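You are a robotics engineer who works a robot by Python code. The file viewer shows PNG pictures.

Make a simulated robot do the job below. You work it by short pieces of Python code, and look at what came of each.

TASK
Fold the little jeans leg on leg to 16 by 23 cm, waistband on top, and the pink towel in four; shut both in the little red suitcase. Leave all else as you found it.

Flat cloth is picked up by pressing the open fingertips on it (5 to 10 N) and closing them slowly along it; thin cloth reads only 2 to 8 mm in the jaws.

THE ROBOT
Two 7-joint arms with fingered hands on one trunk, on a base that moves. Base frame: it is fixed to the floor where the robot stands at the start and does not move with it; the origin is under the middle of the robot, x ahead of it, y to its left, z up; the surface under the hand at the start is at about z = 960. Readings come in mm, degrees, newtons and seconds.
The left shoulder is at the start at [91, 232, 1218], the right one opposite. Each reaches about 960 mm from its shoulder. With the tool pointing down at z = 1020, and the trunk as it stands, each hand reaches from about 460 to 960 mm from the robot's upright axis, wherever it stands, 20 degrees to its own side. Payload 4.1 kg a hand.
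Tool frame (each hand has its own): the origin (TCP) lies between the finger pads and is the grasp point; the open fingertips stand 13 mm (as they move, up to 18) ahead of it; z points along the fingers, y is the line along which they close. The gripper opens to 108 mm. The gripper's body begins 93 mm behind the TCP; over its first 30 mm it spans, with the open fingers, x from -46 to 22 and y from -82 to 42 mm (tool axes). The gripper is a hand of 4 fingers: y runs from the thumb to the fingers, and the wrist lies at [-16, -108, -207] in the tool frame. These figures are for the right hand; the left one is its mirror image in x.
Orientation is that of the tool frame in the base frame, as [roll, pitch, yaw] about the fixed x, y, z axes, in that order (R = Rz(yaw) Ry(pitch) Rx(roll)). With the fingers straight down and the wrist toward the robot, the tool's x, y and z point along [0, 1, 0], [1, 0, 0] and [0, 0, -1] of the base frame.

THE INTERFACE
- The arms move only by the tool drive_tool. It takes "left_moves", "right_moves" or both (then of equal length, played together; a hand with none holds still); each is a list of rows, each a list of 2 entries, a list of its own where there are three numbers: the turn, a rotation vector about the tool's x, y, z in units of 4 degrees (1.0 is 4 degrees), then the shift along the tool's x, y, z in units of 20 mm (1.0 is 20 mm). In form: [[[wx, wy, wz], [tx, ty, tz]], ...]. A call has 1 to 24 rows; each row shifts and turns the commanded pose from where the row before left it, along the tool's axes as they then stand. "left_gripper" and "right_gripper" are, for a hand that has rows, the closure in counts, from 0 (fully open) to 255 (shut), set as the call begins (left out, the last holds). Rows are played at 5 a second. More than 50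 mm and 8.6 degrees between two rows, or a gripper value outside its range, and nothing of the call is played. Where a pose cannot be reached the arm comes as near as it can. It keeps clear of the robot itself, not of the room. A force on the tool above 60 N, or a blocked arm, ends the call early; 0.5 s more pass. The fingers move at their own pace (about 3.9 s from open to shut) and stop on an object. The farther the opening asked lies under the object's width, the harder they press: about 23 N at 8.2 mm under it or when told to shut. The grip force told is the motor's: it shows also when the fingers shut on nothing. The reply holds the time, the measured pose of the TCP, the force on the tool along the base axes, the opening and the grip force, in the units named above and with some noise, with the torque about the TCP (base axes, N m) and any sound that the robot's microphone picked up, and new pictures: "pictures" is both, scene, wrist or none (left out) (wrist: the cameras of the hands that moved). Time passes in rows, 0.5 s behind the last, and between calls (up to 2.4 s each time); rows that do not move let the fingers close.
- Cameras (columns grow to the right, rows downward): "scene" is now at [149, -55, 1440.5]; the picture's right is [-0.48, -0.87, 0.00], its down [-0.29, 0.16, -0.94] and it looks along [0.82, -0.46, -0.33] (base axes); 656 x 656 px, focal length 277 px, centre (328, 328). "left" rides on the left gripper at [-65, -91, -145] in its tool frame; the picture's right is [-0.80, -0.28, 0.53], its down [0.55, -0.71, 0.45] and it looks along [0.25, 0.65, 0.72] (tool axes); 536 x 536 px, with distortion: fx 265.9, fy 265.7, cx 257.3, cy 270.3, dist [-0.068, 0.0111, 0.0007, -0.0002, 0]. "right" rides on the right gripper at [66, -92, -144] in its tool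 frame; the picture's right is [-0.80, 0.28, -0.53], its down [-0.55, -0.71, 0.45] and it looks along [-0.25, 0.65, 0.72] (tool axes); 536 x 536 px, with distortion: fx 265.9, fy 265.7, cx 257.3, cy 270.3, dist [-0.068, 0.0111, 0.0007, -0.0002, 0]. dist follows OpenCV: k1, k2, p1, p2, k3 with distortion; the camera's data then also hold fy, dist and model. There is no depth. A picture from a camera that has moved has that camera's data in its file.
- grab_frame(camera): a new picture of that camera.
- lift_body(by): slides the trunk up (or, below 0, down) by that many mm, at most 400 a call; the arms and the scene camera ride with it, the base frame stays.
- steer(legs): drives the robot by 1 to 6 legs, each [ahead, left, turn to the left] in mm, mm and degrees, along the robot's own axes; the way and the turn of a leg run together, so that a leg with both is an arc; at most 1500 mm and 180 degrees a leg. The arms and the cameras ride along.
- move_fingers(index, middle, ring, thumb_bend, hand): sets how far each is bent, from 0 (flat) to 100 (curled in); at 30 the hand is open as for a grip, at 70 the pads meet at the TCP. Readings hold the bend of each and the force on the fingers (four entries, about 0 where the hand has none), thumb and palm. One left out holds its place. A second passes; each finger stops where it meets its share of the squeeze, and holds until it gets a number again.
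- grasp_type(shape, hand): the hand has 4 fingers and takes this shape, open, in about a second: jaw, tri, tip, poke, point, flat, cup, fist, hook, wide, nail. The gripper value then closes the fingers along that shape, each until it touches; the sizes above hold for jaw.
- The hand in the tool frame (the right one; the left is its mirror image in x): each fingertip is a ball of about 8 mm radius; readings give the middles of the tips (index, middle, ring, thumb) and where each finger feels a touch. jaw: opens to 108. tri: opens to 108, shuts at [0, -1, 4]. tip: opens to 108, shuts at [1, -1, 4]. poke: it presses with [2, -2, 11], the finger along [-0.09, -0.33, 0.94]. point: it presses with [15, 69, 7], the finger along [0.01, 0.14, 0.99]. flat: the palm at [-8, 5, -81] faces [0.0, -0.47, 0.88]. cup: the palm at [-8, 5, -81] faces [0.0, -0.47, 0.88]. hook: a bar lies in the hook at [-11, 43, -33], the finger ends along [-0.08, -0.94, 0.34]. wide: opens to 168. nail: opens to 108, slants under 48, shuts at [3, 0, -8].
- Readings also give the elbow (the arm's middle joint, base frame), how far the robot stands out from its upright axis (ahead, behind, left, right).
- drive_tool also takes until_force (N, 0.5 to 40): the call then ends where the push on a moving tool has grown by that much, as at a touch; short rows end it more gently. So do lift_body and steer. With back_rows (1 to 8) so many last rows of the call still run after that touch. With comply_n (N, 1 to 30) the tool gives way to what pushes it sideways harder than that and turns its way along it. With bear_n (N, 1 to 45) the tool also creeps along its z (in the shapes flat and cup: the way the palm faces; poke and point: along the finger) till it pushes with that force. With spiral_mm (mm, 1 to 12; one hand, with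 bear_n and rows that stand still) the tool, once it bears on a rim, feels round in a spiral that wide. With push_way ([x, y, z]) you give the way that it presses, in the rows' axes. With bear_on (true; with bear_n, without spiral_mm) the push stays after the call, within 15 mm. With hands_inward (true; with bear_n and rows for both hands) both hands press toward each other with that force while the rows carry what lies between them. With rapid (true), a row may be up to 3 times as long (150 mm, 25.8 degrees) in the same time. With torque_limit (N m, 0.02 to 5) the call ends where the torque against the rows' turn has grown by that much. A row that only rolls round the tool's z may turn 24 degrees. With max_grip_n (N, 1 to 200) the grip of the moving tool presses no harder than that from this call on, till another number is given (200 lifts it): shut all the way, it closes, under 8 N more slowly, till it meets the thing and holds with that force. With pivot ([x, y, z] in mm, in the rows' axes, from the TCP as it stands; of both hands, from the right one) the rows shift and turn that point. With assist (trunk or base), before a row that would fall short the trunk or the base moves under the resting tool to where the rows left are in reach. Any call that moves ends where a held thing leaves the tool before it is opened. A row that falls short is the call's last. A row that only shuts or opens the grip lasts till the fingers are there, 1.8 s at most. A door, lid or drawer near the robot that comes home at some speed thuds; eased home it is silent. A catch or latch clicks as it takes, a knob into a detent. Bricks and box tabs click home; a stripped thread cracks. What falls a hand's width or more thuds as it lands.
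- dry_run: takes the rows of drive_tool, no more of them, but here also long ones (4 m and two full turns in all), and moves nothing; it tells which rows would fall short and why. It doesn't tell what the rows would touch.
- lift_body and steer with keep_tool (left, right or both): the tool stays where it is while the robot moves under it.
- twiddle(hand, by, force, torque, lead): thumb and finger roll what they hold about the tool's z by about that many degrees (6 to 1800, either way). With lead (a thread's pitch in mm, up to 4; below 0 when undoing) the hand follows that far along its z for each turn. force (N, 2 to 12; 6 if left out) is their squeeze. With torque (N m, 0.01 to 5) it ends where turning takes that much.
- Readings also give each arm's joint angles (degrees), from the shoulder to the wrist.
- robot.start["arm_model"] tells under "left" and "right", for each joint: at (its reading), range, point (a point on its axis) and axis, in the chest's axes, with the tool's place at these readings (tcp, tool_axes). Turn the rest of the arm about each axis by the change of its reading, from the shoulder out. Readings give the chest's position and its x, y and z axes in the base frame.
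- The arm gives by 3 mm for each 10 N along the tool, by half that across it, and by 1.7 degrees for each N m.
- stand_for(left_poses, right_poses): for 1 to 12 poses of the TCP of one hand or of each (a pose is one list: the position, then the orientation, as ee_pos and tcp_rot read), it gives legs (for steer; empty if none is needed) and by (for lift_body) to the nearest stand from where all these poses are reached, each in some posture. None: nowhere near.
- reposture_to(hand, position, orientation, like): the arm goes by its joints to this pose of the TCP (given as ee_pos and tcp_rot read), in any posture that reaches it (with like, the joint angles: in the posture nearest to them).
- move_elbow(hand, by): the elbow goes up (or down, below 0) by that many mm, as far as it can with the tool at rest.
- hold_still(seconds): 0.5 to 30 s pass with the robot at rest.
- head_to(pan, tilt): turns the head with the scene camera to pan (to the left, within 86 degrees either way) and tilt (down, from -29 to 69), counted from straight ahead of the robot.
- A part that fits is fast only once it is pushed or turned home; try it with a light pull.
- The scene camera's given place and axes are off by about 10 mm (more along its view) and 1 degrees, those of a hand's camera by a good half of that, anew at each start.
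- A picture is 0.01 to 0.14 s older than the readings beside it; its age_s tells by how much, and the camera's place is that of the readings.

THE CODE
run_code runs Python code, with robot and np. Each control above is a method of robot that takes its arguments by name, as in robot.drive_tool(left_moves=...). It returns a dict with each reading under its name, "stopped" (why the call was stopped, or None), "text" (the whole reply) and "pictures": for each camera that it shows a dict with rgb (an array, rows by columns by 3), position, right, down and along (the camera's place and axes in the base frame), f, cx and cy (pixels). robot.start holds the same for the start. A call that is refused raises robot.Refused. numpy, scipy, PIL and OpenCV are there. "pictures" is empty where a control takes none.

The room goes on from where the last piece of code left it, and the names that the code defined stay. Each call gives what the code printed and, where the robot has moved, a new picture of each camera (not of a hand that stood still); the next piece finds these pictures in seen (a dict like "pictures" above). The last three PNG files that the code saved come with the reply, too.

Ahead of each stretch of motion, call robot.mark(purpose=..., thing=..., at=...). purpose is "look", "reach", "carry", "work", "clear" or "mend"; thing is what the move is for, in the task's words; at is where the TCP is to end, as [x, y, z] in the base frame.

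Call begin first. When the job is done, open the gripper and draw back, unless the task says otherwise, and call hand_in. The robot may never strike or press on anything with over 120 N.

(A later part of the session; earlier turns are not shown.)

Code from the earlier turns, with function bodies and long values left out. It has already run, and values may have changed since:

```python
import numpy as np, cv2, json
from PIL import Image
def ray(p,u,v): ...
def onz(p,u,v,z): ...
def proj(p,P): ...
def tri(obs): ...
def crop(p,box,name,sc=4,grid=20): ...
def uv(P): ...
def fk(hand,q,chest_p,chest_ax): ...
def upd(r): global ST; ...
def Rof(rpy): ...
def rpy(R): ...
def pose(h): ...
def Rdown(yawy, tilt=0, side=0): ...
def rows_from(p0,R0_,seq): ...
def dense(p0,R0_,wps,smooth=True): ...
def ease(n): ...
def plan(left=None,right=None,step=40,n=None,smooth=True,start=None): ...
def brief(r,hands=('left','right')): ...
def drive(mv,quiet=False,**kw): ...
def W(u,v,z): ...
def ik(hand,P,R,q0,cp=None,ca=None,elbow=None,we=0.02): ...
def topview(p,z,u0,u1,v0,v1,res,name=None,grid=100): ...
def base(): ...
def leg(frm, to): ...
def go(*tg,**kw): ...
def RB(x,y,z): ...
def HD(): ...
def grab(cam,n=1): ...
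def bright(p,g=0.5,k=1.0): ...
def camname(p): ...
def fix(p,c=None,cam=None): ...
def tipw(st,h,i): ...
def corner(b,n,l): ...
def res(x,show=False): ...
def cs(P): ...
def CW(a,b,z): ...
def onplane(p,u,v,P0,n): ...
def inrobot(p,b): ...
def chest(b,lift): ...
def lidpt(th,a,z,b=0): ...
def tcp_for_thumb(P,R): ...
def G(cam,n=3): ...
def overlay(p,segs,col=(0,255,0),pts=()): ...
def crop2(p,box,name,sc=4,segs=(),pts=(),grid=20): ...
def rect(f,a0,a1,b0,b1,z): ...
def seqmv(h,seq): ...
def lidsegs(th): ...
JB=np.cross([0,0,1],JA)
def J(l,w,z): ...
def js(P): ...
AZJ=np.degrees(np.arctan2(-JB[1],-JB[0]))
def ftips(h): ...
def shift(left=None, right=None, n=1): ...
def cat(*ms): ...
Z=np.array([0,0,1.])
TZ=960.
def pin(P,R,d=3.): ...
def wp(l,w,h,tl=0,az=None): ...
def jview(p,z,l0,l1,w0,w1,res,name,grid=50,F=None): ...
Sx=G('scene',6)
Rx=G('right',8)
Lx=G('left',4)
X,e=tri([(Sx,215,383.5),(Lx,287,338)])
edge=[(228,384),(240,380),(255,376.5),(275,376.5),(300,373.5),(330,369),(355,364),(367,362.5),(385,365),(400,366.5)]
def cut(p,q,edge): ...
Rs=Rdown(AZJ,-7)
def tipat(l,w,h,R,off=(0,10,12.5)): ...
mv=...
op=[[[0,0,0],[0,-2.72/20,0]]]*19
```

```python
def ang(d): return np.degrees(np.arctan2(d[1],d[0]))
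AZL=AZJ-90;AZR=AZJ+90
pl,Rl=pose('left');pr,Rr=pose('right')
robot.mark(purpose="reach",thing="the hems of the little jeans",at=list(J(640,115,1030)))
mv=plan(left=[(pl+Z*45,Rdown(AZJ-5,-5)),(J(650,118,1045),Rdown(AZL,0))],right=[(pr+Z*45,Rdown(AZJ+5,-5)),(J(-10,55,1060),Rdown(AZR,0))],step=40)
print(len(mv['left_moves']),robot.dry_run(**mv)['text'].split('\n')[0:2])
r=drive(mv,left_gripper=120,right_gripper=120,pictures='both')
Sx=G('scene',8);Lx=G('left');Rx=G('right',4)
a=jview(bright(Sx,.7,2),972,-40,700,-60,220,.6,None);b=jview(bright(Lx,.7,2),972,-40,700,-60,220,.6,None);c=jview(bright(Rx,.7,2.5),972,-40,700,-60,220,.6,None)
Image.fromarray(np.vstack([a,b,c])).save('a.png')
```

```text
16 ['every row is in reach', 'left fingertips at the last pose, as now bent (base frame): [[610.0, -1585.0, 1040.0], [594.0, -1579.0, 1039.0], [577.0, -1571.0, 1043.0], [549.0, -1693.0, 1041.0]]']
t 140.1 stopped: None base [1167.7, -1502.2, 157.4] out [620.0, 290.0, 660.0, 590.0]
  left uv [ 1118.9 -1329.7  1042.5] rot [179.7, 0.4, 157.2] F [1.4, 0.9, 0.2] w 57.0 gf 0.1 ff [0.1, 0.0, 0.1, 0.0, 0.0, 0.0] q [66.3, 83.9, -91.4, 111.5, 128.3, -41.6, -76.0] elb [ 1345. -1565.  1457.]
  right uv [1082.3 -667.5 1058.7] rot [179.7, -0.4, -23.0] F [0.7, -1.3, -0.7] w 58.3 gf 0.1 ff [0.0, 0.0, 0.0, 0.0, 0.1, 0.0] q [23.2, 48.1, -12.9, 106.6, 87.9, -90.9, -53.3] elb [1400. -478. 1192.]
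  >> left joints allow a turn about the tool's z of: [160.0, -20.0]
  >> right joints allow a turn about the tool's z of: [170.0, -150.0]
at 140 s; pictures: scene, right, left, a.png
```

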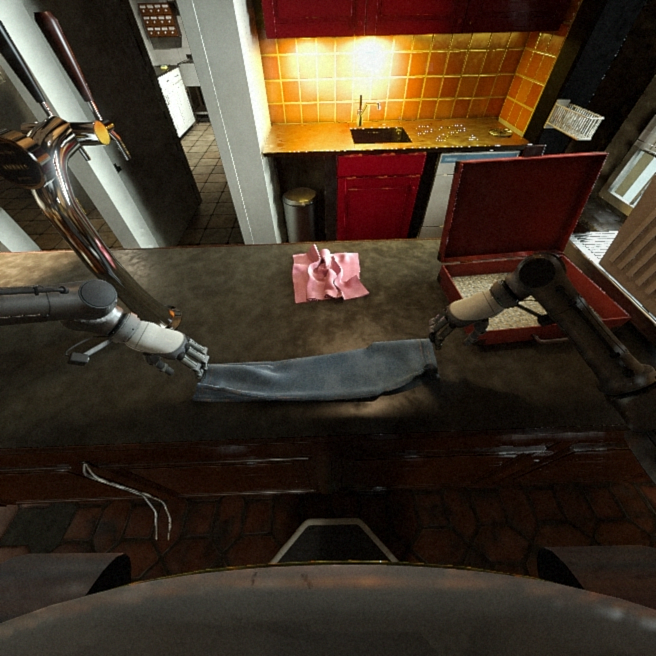

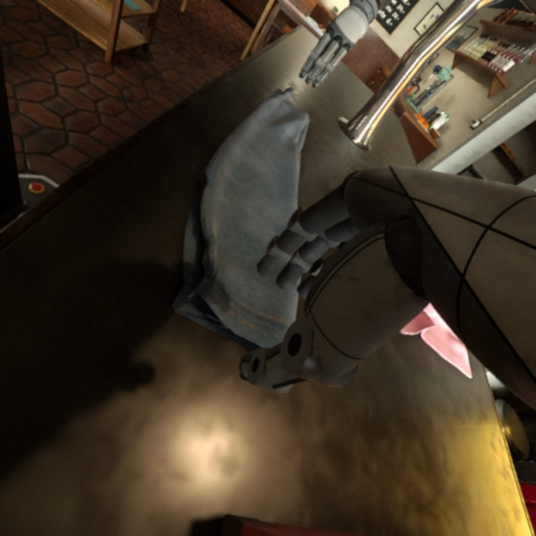

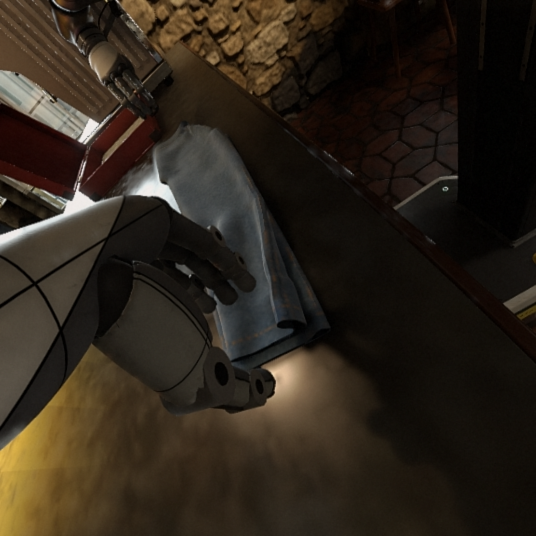

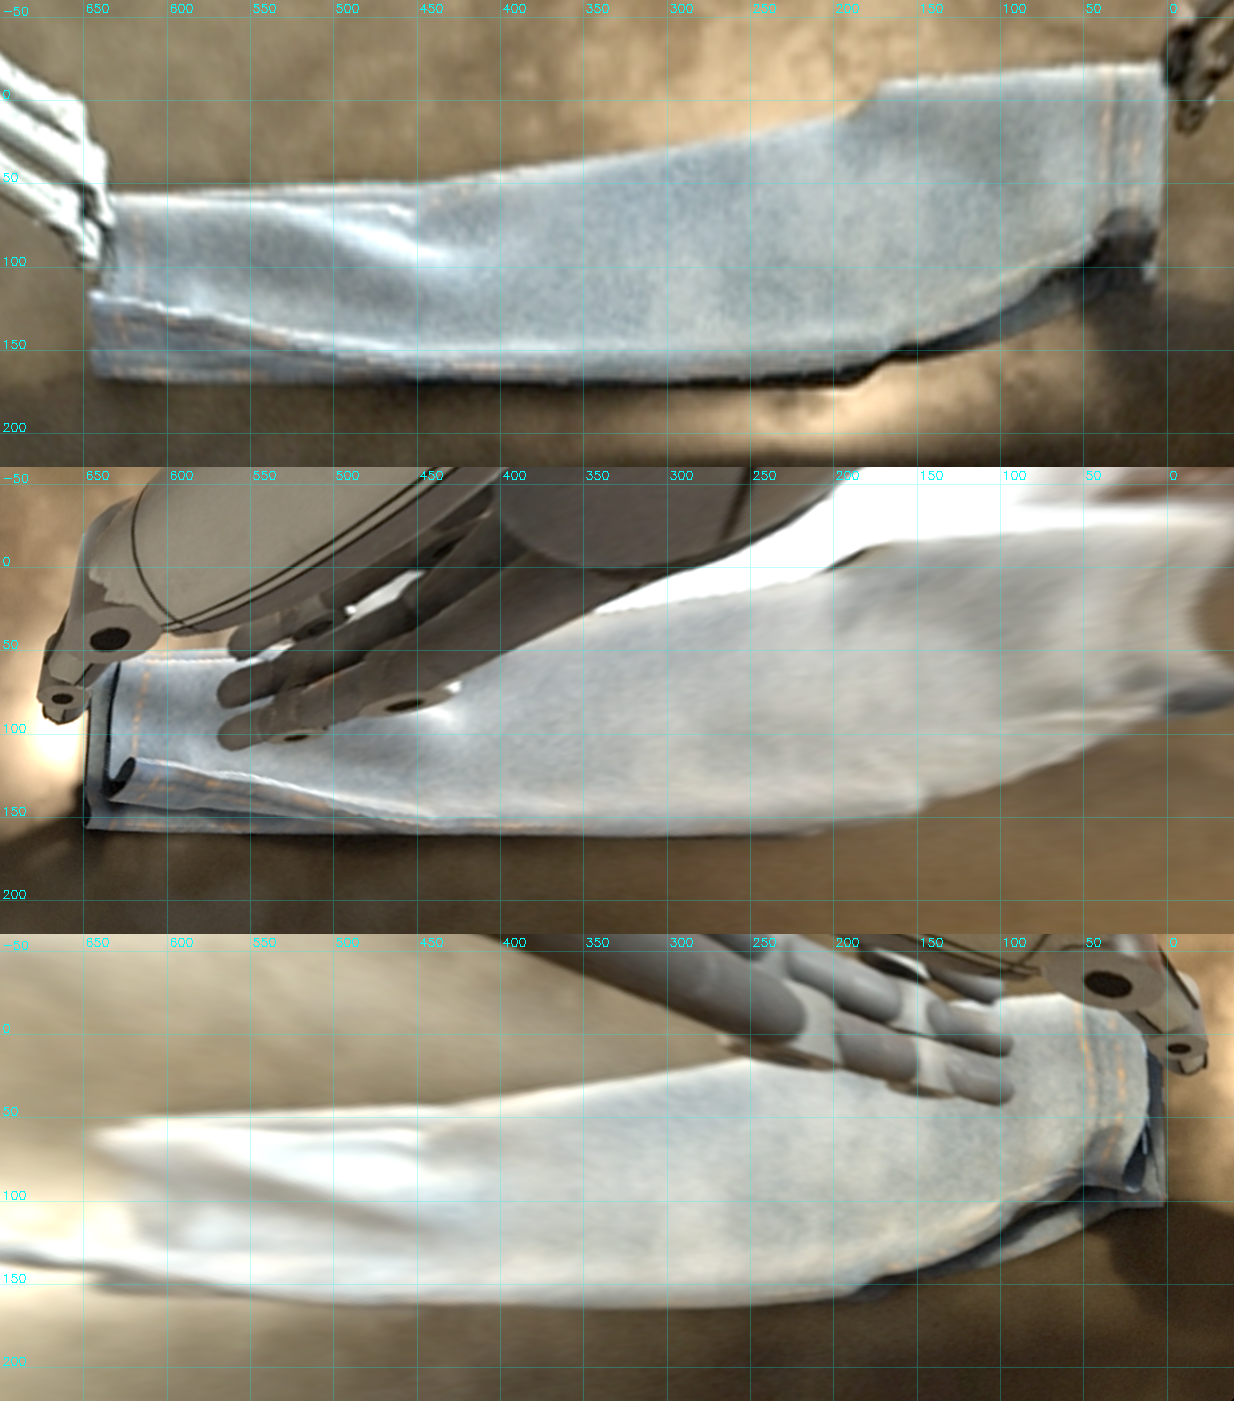

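```python
crop(bright(Lx,.55,2.5),(190,190,370,400),'a.png',6)
crop(bright(Rx,.55,3),(150,180,330,380),'b.png',6)
crop(bright(Sx,.8,2.4),(180,325,450,415),'c.png',6)
```

```text
at 140 s; pictures: a.png, b.png, c.png
```

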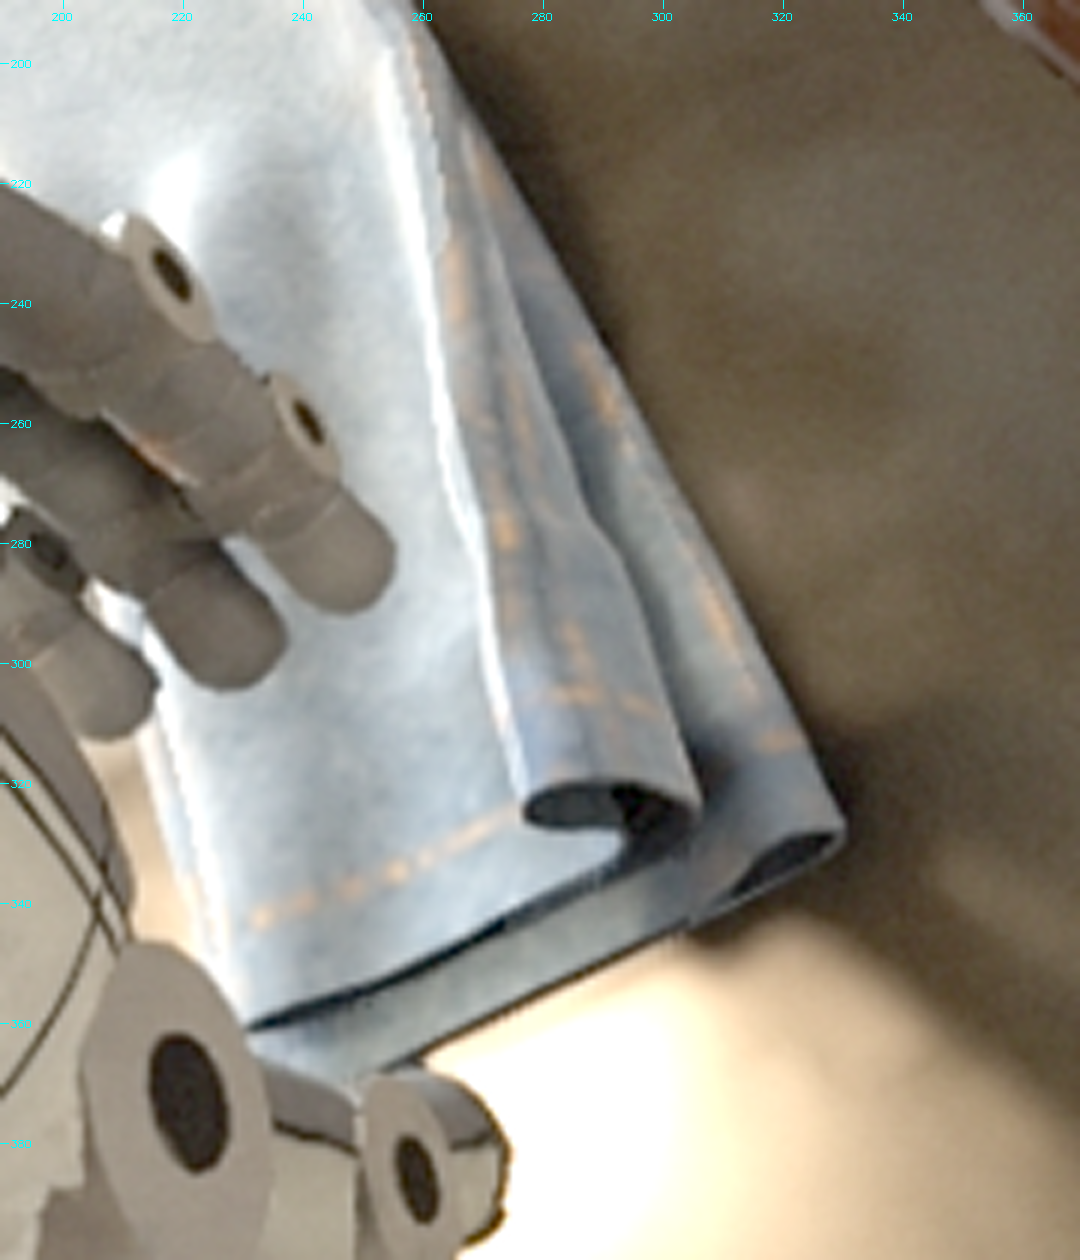

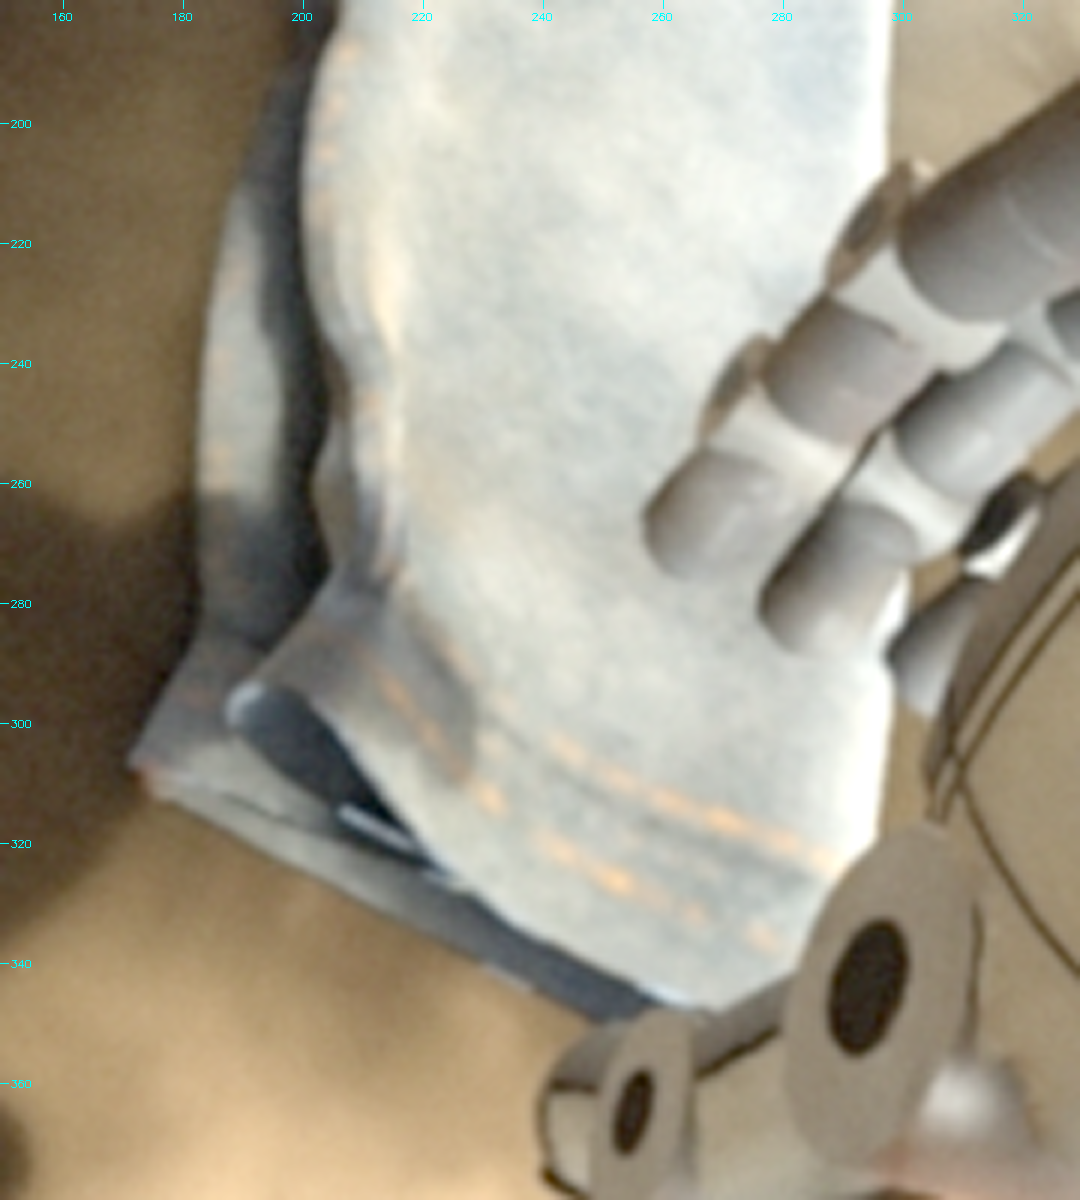

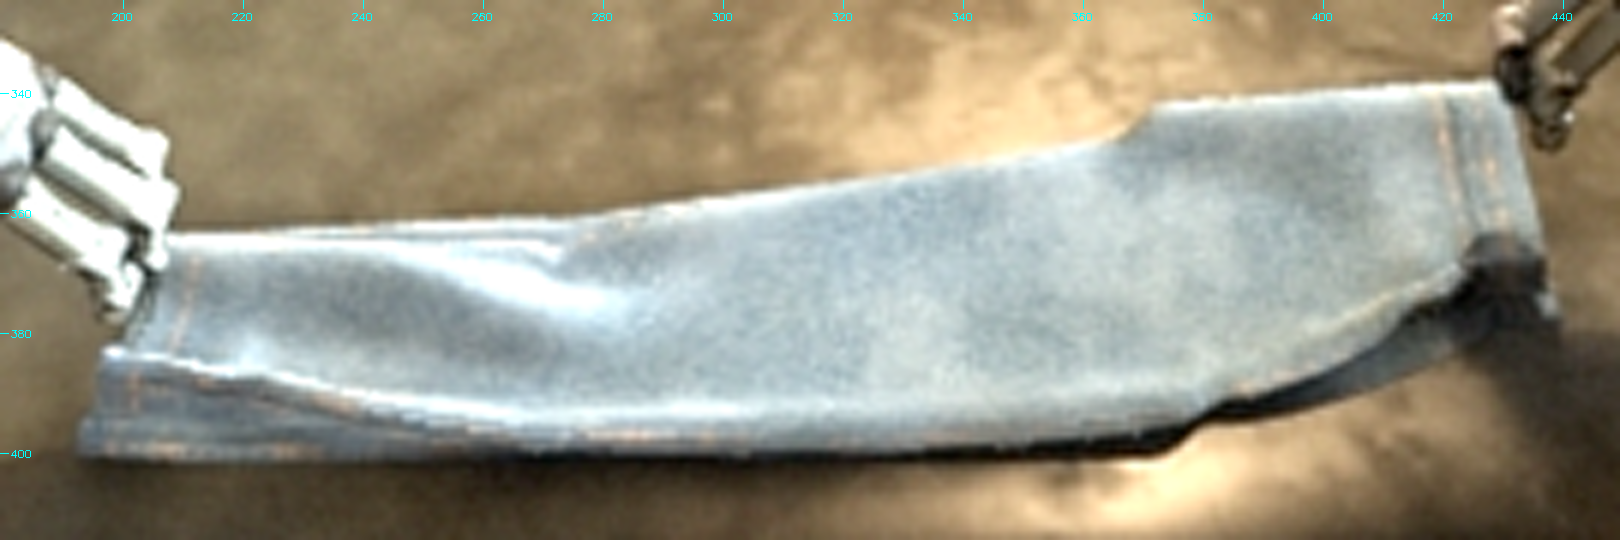

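```python
Rh=Rdown(AZL,1.5)
r=drive(plan(left=[(J(634,110,1010),Rh),(J(633,110,981),Rh)],n=4),quiet=True)
r=drive(shift(Z*0,None,6),bear_n=7)
robot.mark(purpose="work",thing="fold the legs of the little jeans up by a third",at=list(J(322,106,1000)))
cl=[[[0,0,0],[0,2.2/20,0]]]*10+[[[0,0,0],[0,0,0]]]*4
r=drive({'left_moves':cl},bear_n=7,left_gripper=255,pictures='both')
p=G('left');crop(bright(p,.55,2.5),(170,200,400,440),'a.png',5)
print([js(t).round() for t in ftips('left')])
```

```text
t 142.9 stopped: None base [1167.7, -1502.2, 157.4] out [620.0, 290.0, 650.0, 590.0]
  left uv [ 1110.2 -1313.4   976.8] rot [178.4, -0.2, 157.2] F [1.4, 0.0, 3.0] w 57.2 gf 0.0 ff [0.0, 0.0, 0.0, 0.1, 0.0, 0.1] q [60.7, 76.4, -91.7, 105.1, 128.4, -36.8, -80.6] elb [ 1317. -1551.  1412.]
  >> left joints allow a turn about the tool's z of: [190.0, -20.0]
t 146.2 stopped: None base [1167.7, -1502.3, 157.4] out [620.0, 290.0, 640.0, 590.0]
  left uv [ 1111.6 -1289.9   977.4] rot [178.4, -0.2, 157.2] F [1.9, 0.3, 7.7] w 0.0 gf 23.4 ff [0.0, 0.0, 0.0, 0.0, 0.0, 0.1] q [62.0, 75.0, -93.0, 107.4, 125.3, -34.3, -76.1] elb [ 1308. -1545.  1411.]
  >> left joints allow a turn about the tool's z of: [190.0, -20.0]
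[array([606., 120., 973.]), array([603., 100., 974.]), array([610.,  83., 977.]), array([619., 110., 973.])]
at 146 s; pictures: scene, left, a.png
```

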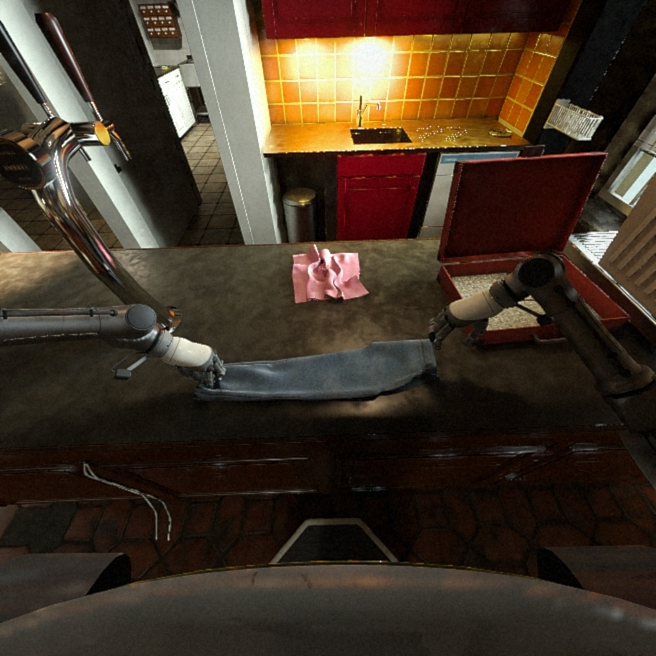

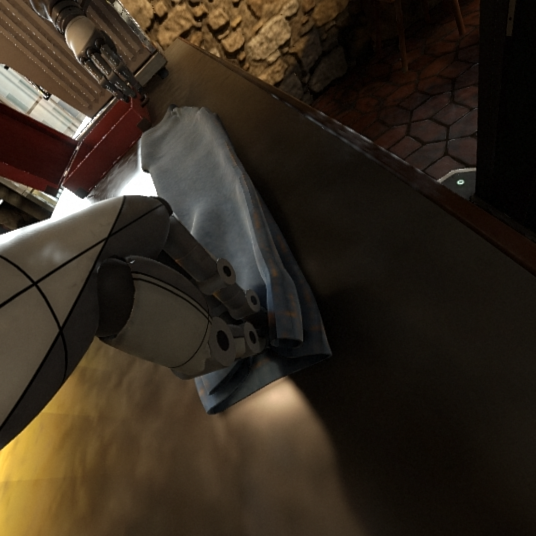

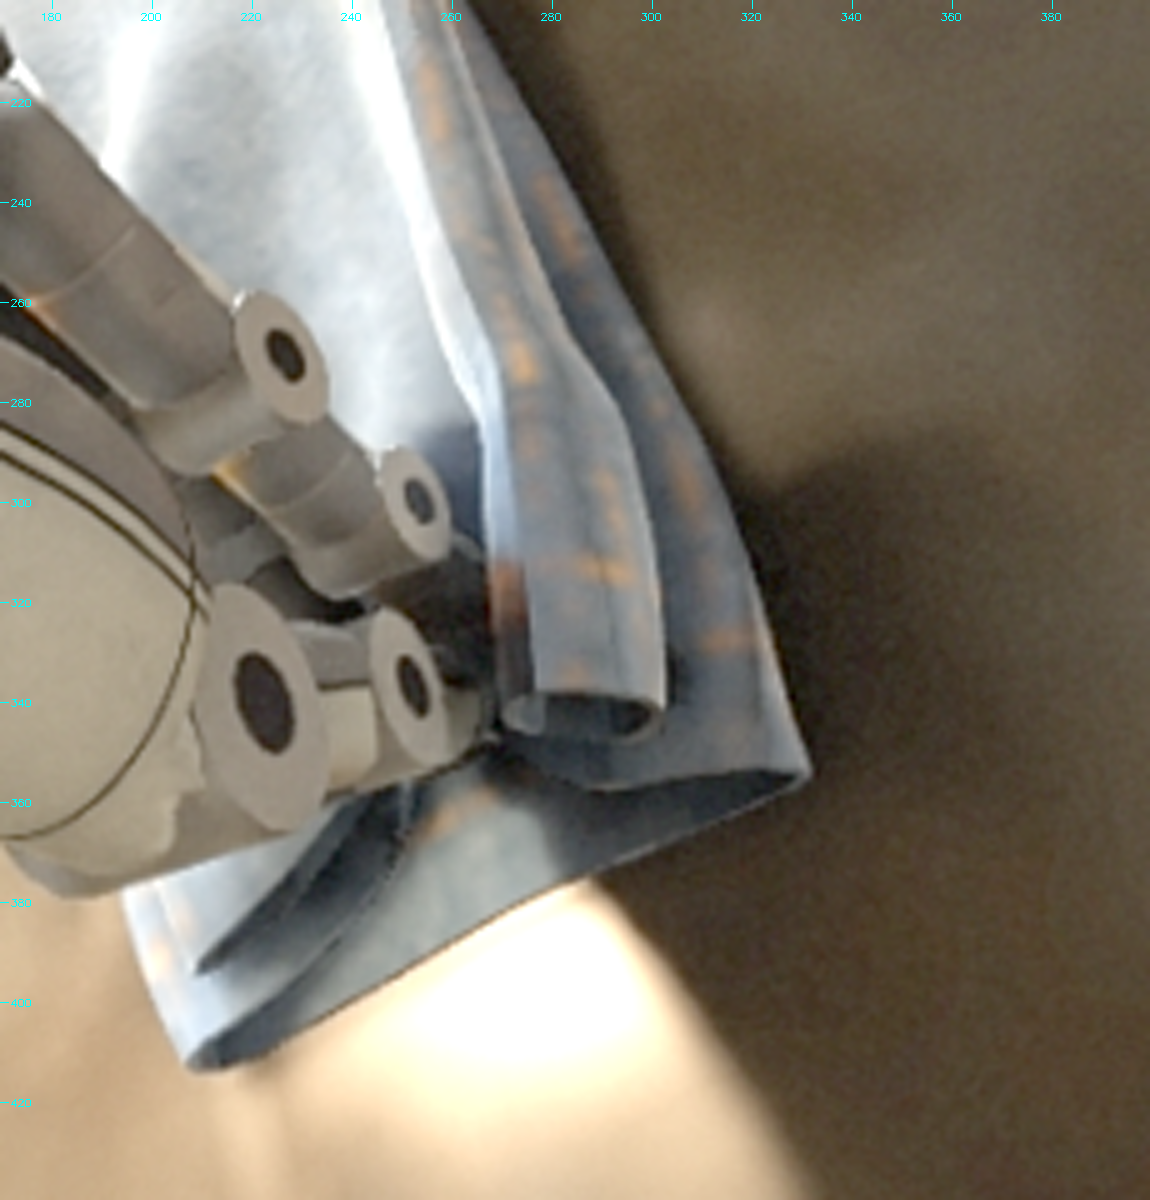

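```python
mv=plan(left=[wp(598,110,52,0,AZL),wp(550,109,105,-3,AZL),wp(475,108,134,-10,AZL)],n=9)
r=drive(mv,pictures='both')
p=G('left');crop(bright(p,.55,2.5),(150,150,420,460),'a.png',4)
Sx=G('scene',4);crop(bright(Sx,.8,2.4),(180,305,450,415),'c.png',5)
```

```text
t 148.8 stopped: None base [1167.7, -1502.3, 157.4] out [620.0, 290.0, 580.0, 590.0]
  left uv [ 1114.1 -1155.1  1093.6] rot [-169.9, 0.0, 157.2] F [-0.4, -1.4, 1.1] w 0.0 gf 22.5 ff [0.1, 0.0, 0.1, 0.1, 0.0, 0.0] q [87.6, 67.6, -105.8, 127.9, 90.9, -34.2, -19.2] elb [ 1243. -1483.  1496.]
  >> left joints allow a turn about the tool's z of: [190.0, -150.0]
at 149 s; pictures: scene, left, a.png, c.png
```

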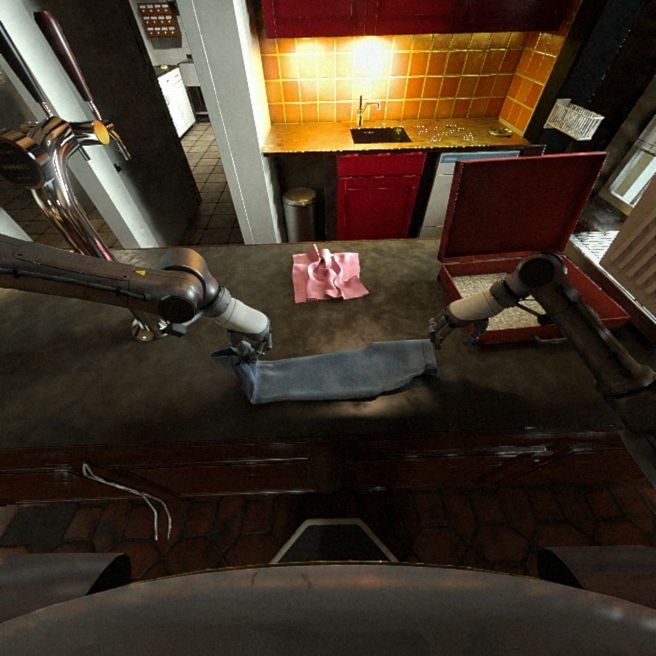

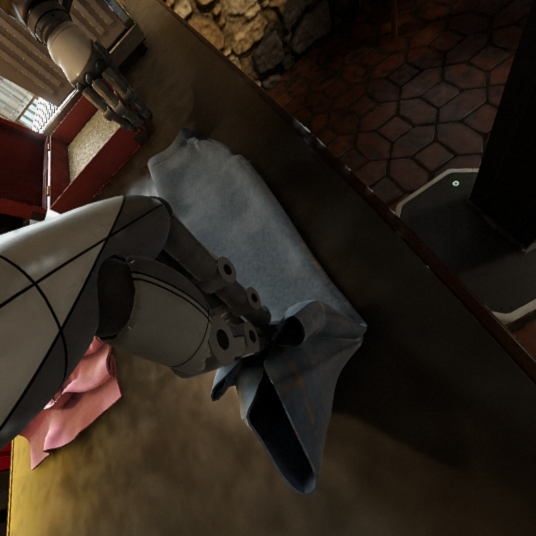

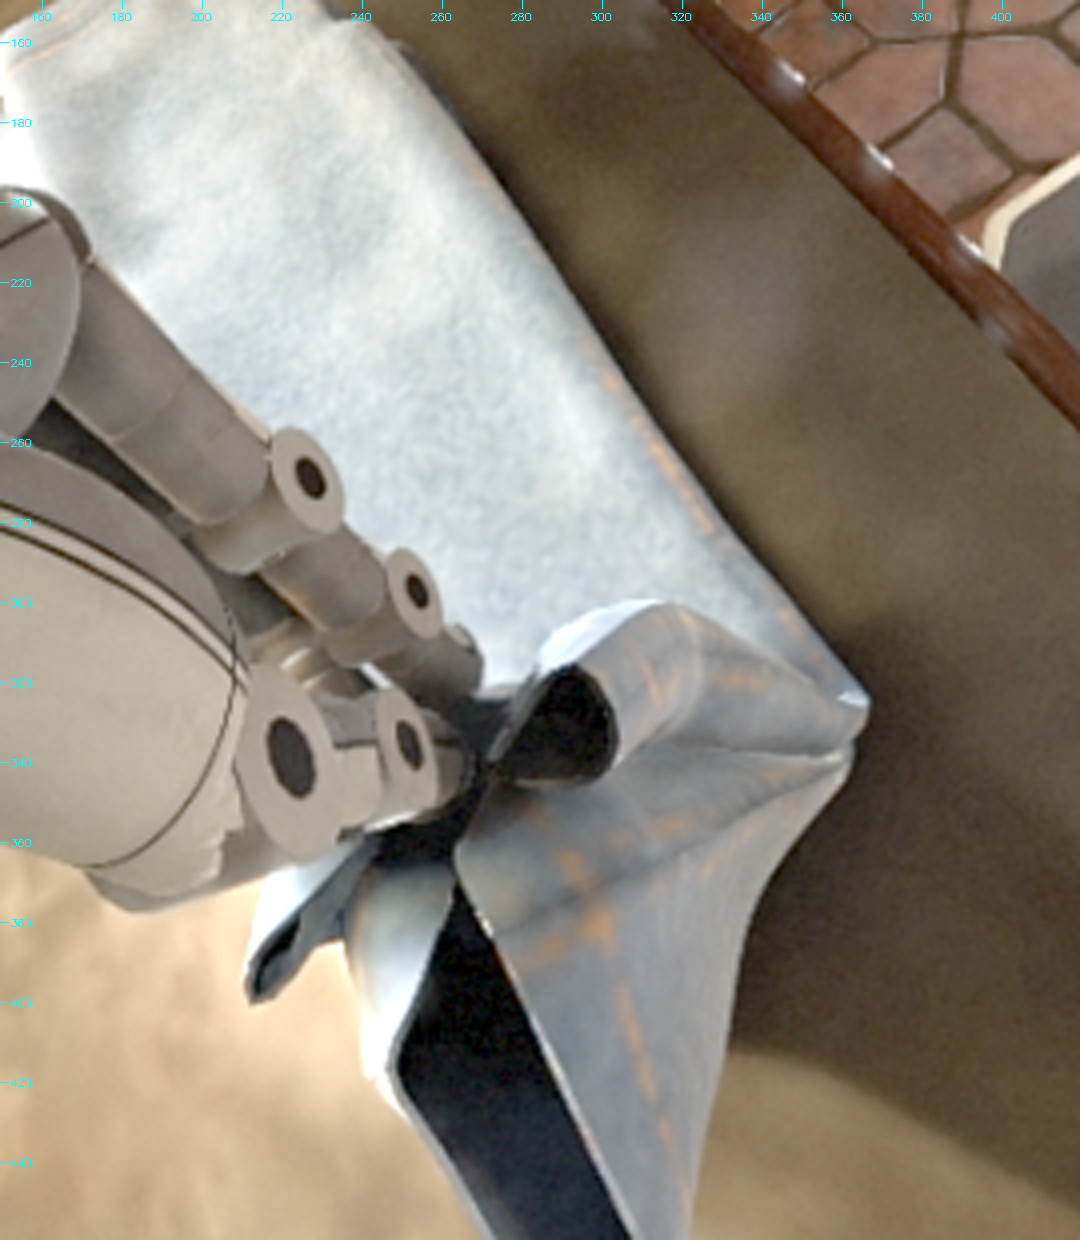

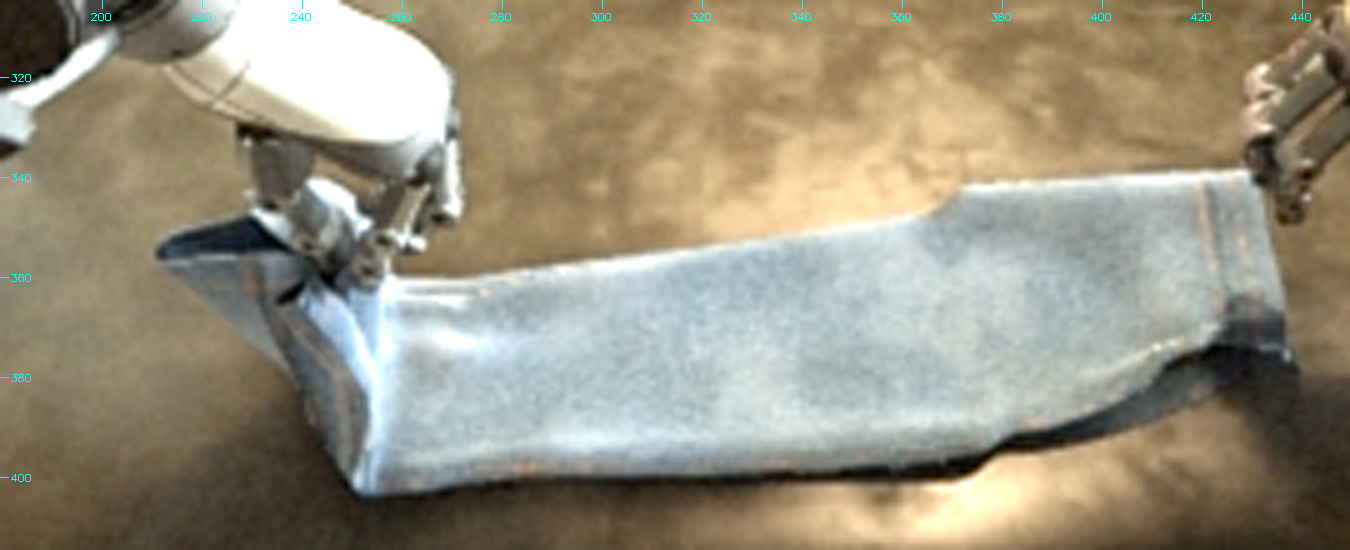

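```python
mv=plan(left=[wp(410,107,122,-20,AZL),wp(355,106,84,-30,AZL),wp(322,105,44,-35,AZL)],n=9)
print(robot.dry_run(**mv)['text'].split('\n')[0])
r=drive(mv,pictures='both')
p=G('left');crop(bright(p,.55,2.5),(120,150,500,536),'a.png',3)
Sx=G('scene',4);crop(bright(Sx,.8,2.4),(180,305,450,415),'c.png',5)
p=G('right');crop(bright(p,.55,2.5),(130,60,380,380),'b.png',3)
```

```text
every row is in reach
t 151.1 stopped: None base [1167.7, -1502.2, 157.4] out [620.0, 290.0, 350.0, 590.0]
  left uv [1118.6 -999.4 1006.3] rot [-144.9, 0.2, 157.3] F [0.1, 0.3, 2.3] w 0.0 gf 23.3 ff [0.1, 0.0, 0.0, 0.0, 0.0, 0.0] q [89.7, 27.7, -109.7, 109.5, 78.7, -52.7, 12.1] elb [ 1137. -1252.  1436.]
  >> left joints allow a turn about the tool's z of: [150.0, -150.0]
at 151 s; pictures: scene, left, a.png, c.png, b.png
```

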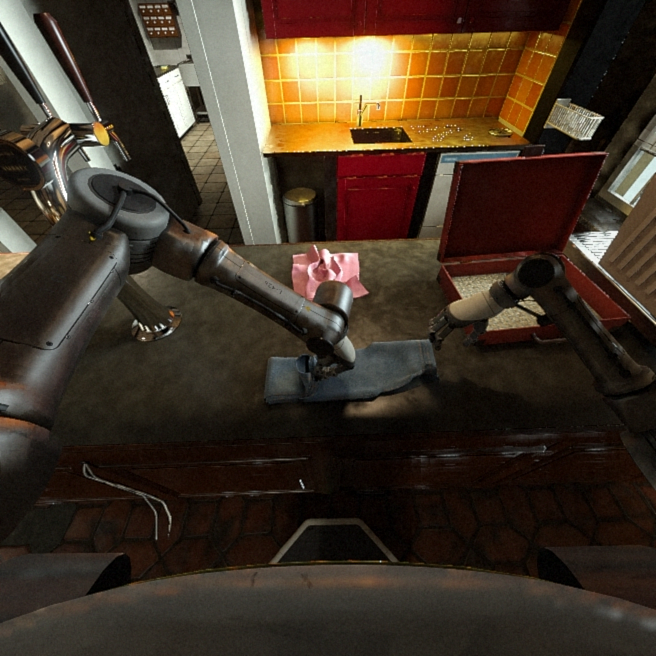

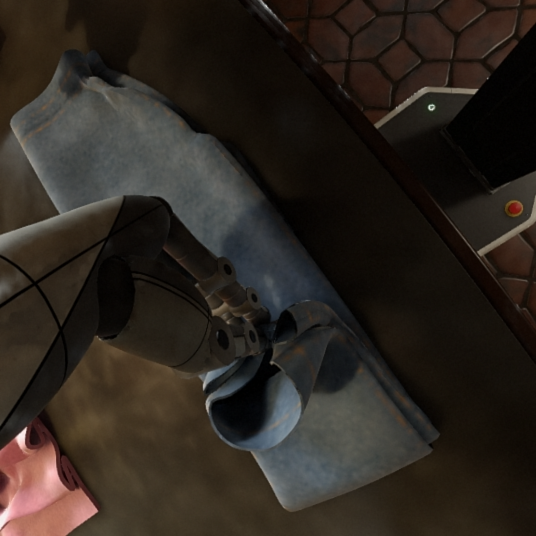

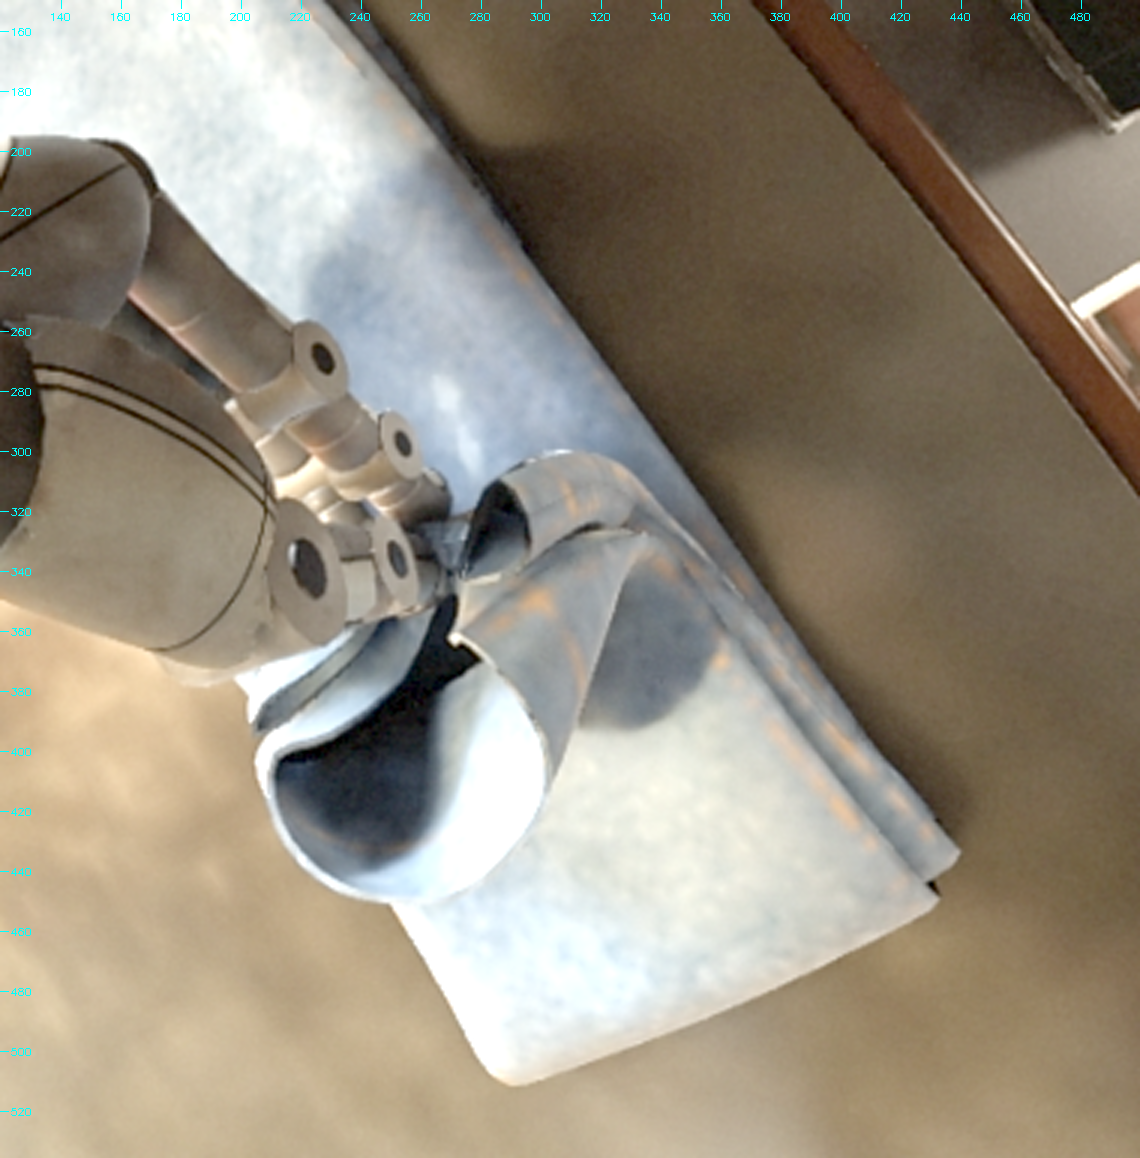

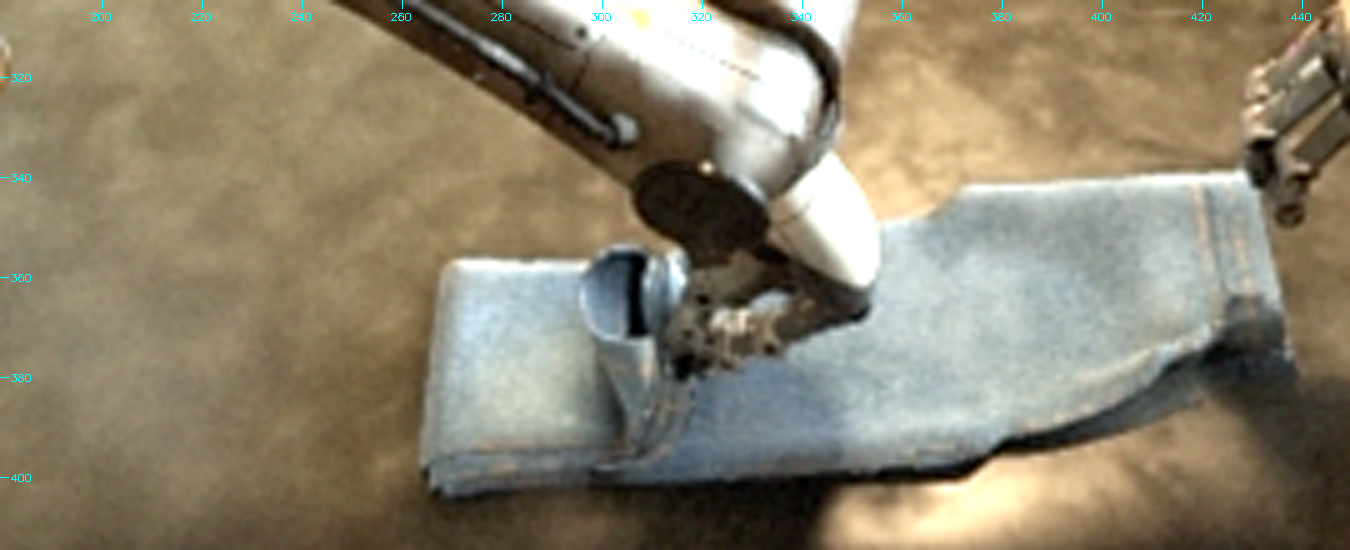

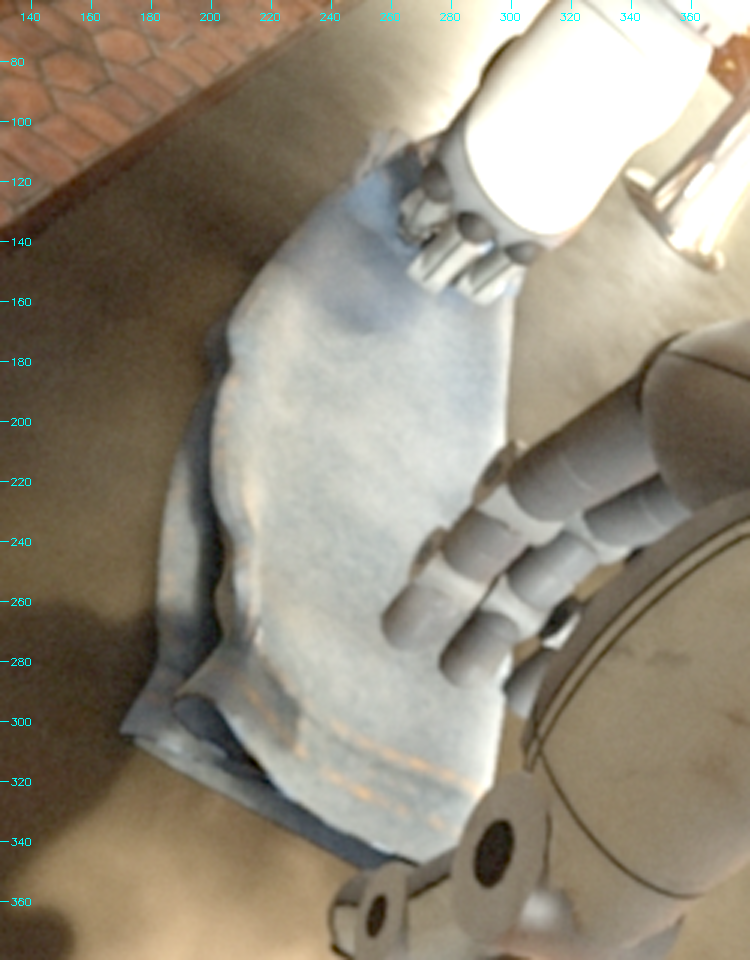

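```python
Lx=G('left')
for n,o in {'apex near':[(Sx,264,398),(Lx,432,449)],'apex far':[(Sx,269,356.5),(Lx,290,511)],'beak':[(Sx,295.5,362),(Lx,272,449)]}.items():
    X,e=tri(o);print(n,js(X),np.array(e))
mv=plan(left=[wp(300,104,38,-42,AZL),wp(280,103,34,-48,AZL)],n=5)
print(robot.dry_run(**mv)['text'].split('\n')[0])
r=drive(mv,pictures='both')
Lx=G('left');crop(bright(Lx,.55,2.5),(120,150,500,536),'a.png',3)
Sx=G('scene',4);crop(bright(Sx,.8,2.4),(180,305,450,415),'c.png',5)
```

```text
apex near [462.14 159.22 973.21] [1.84 1.84]
apex far [463.36  38.87 978.91] [0.01 0.01]
beak [ 377.77   99.1  1045.44] [1.88 1.88]
every row is in reach
t 152.8 stopped: None base [1167.7, -1502.2, 157.4] out [620.0, 290.0, 310.0, 590.0]
  left uv [1118.2 -957.3  996.6] rot [-131.8, -0.2, 157.0] F [1.4, -0.9, 2.0] w 0.0 gf 23.2 ff [0.0, 0.0, 0.0, 0.0, 0.1, 0.0] q [91.6, 13.0, -109.8, 96.0, 87.8, -64.1, 10.4] elb [ 1142. -1154.  1420.]
  >> left joints allow a turn about the tool's z of: [80.0, -120.0]
at 153 s; pictures: scene, left, a.png, c.png
```

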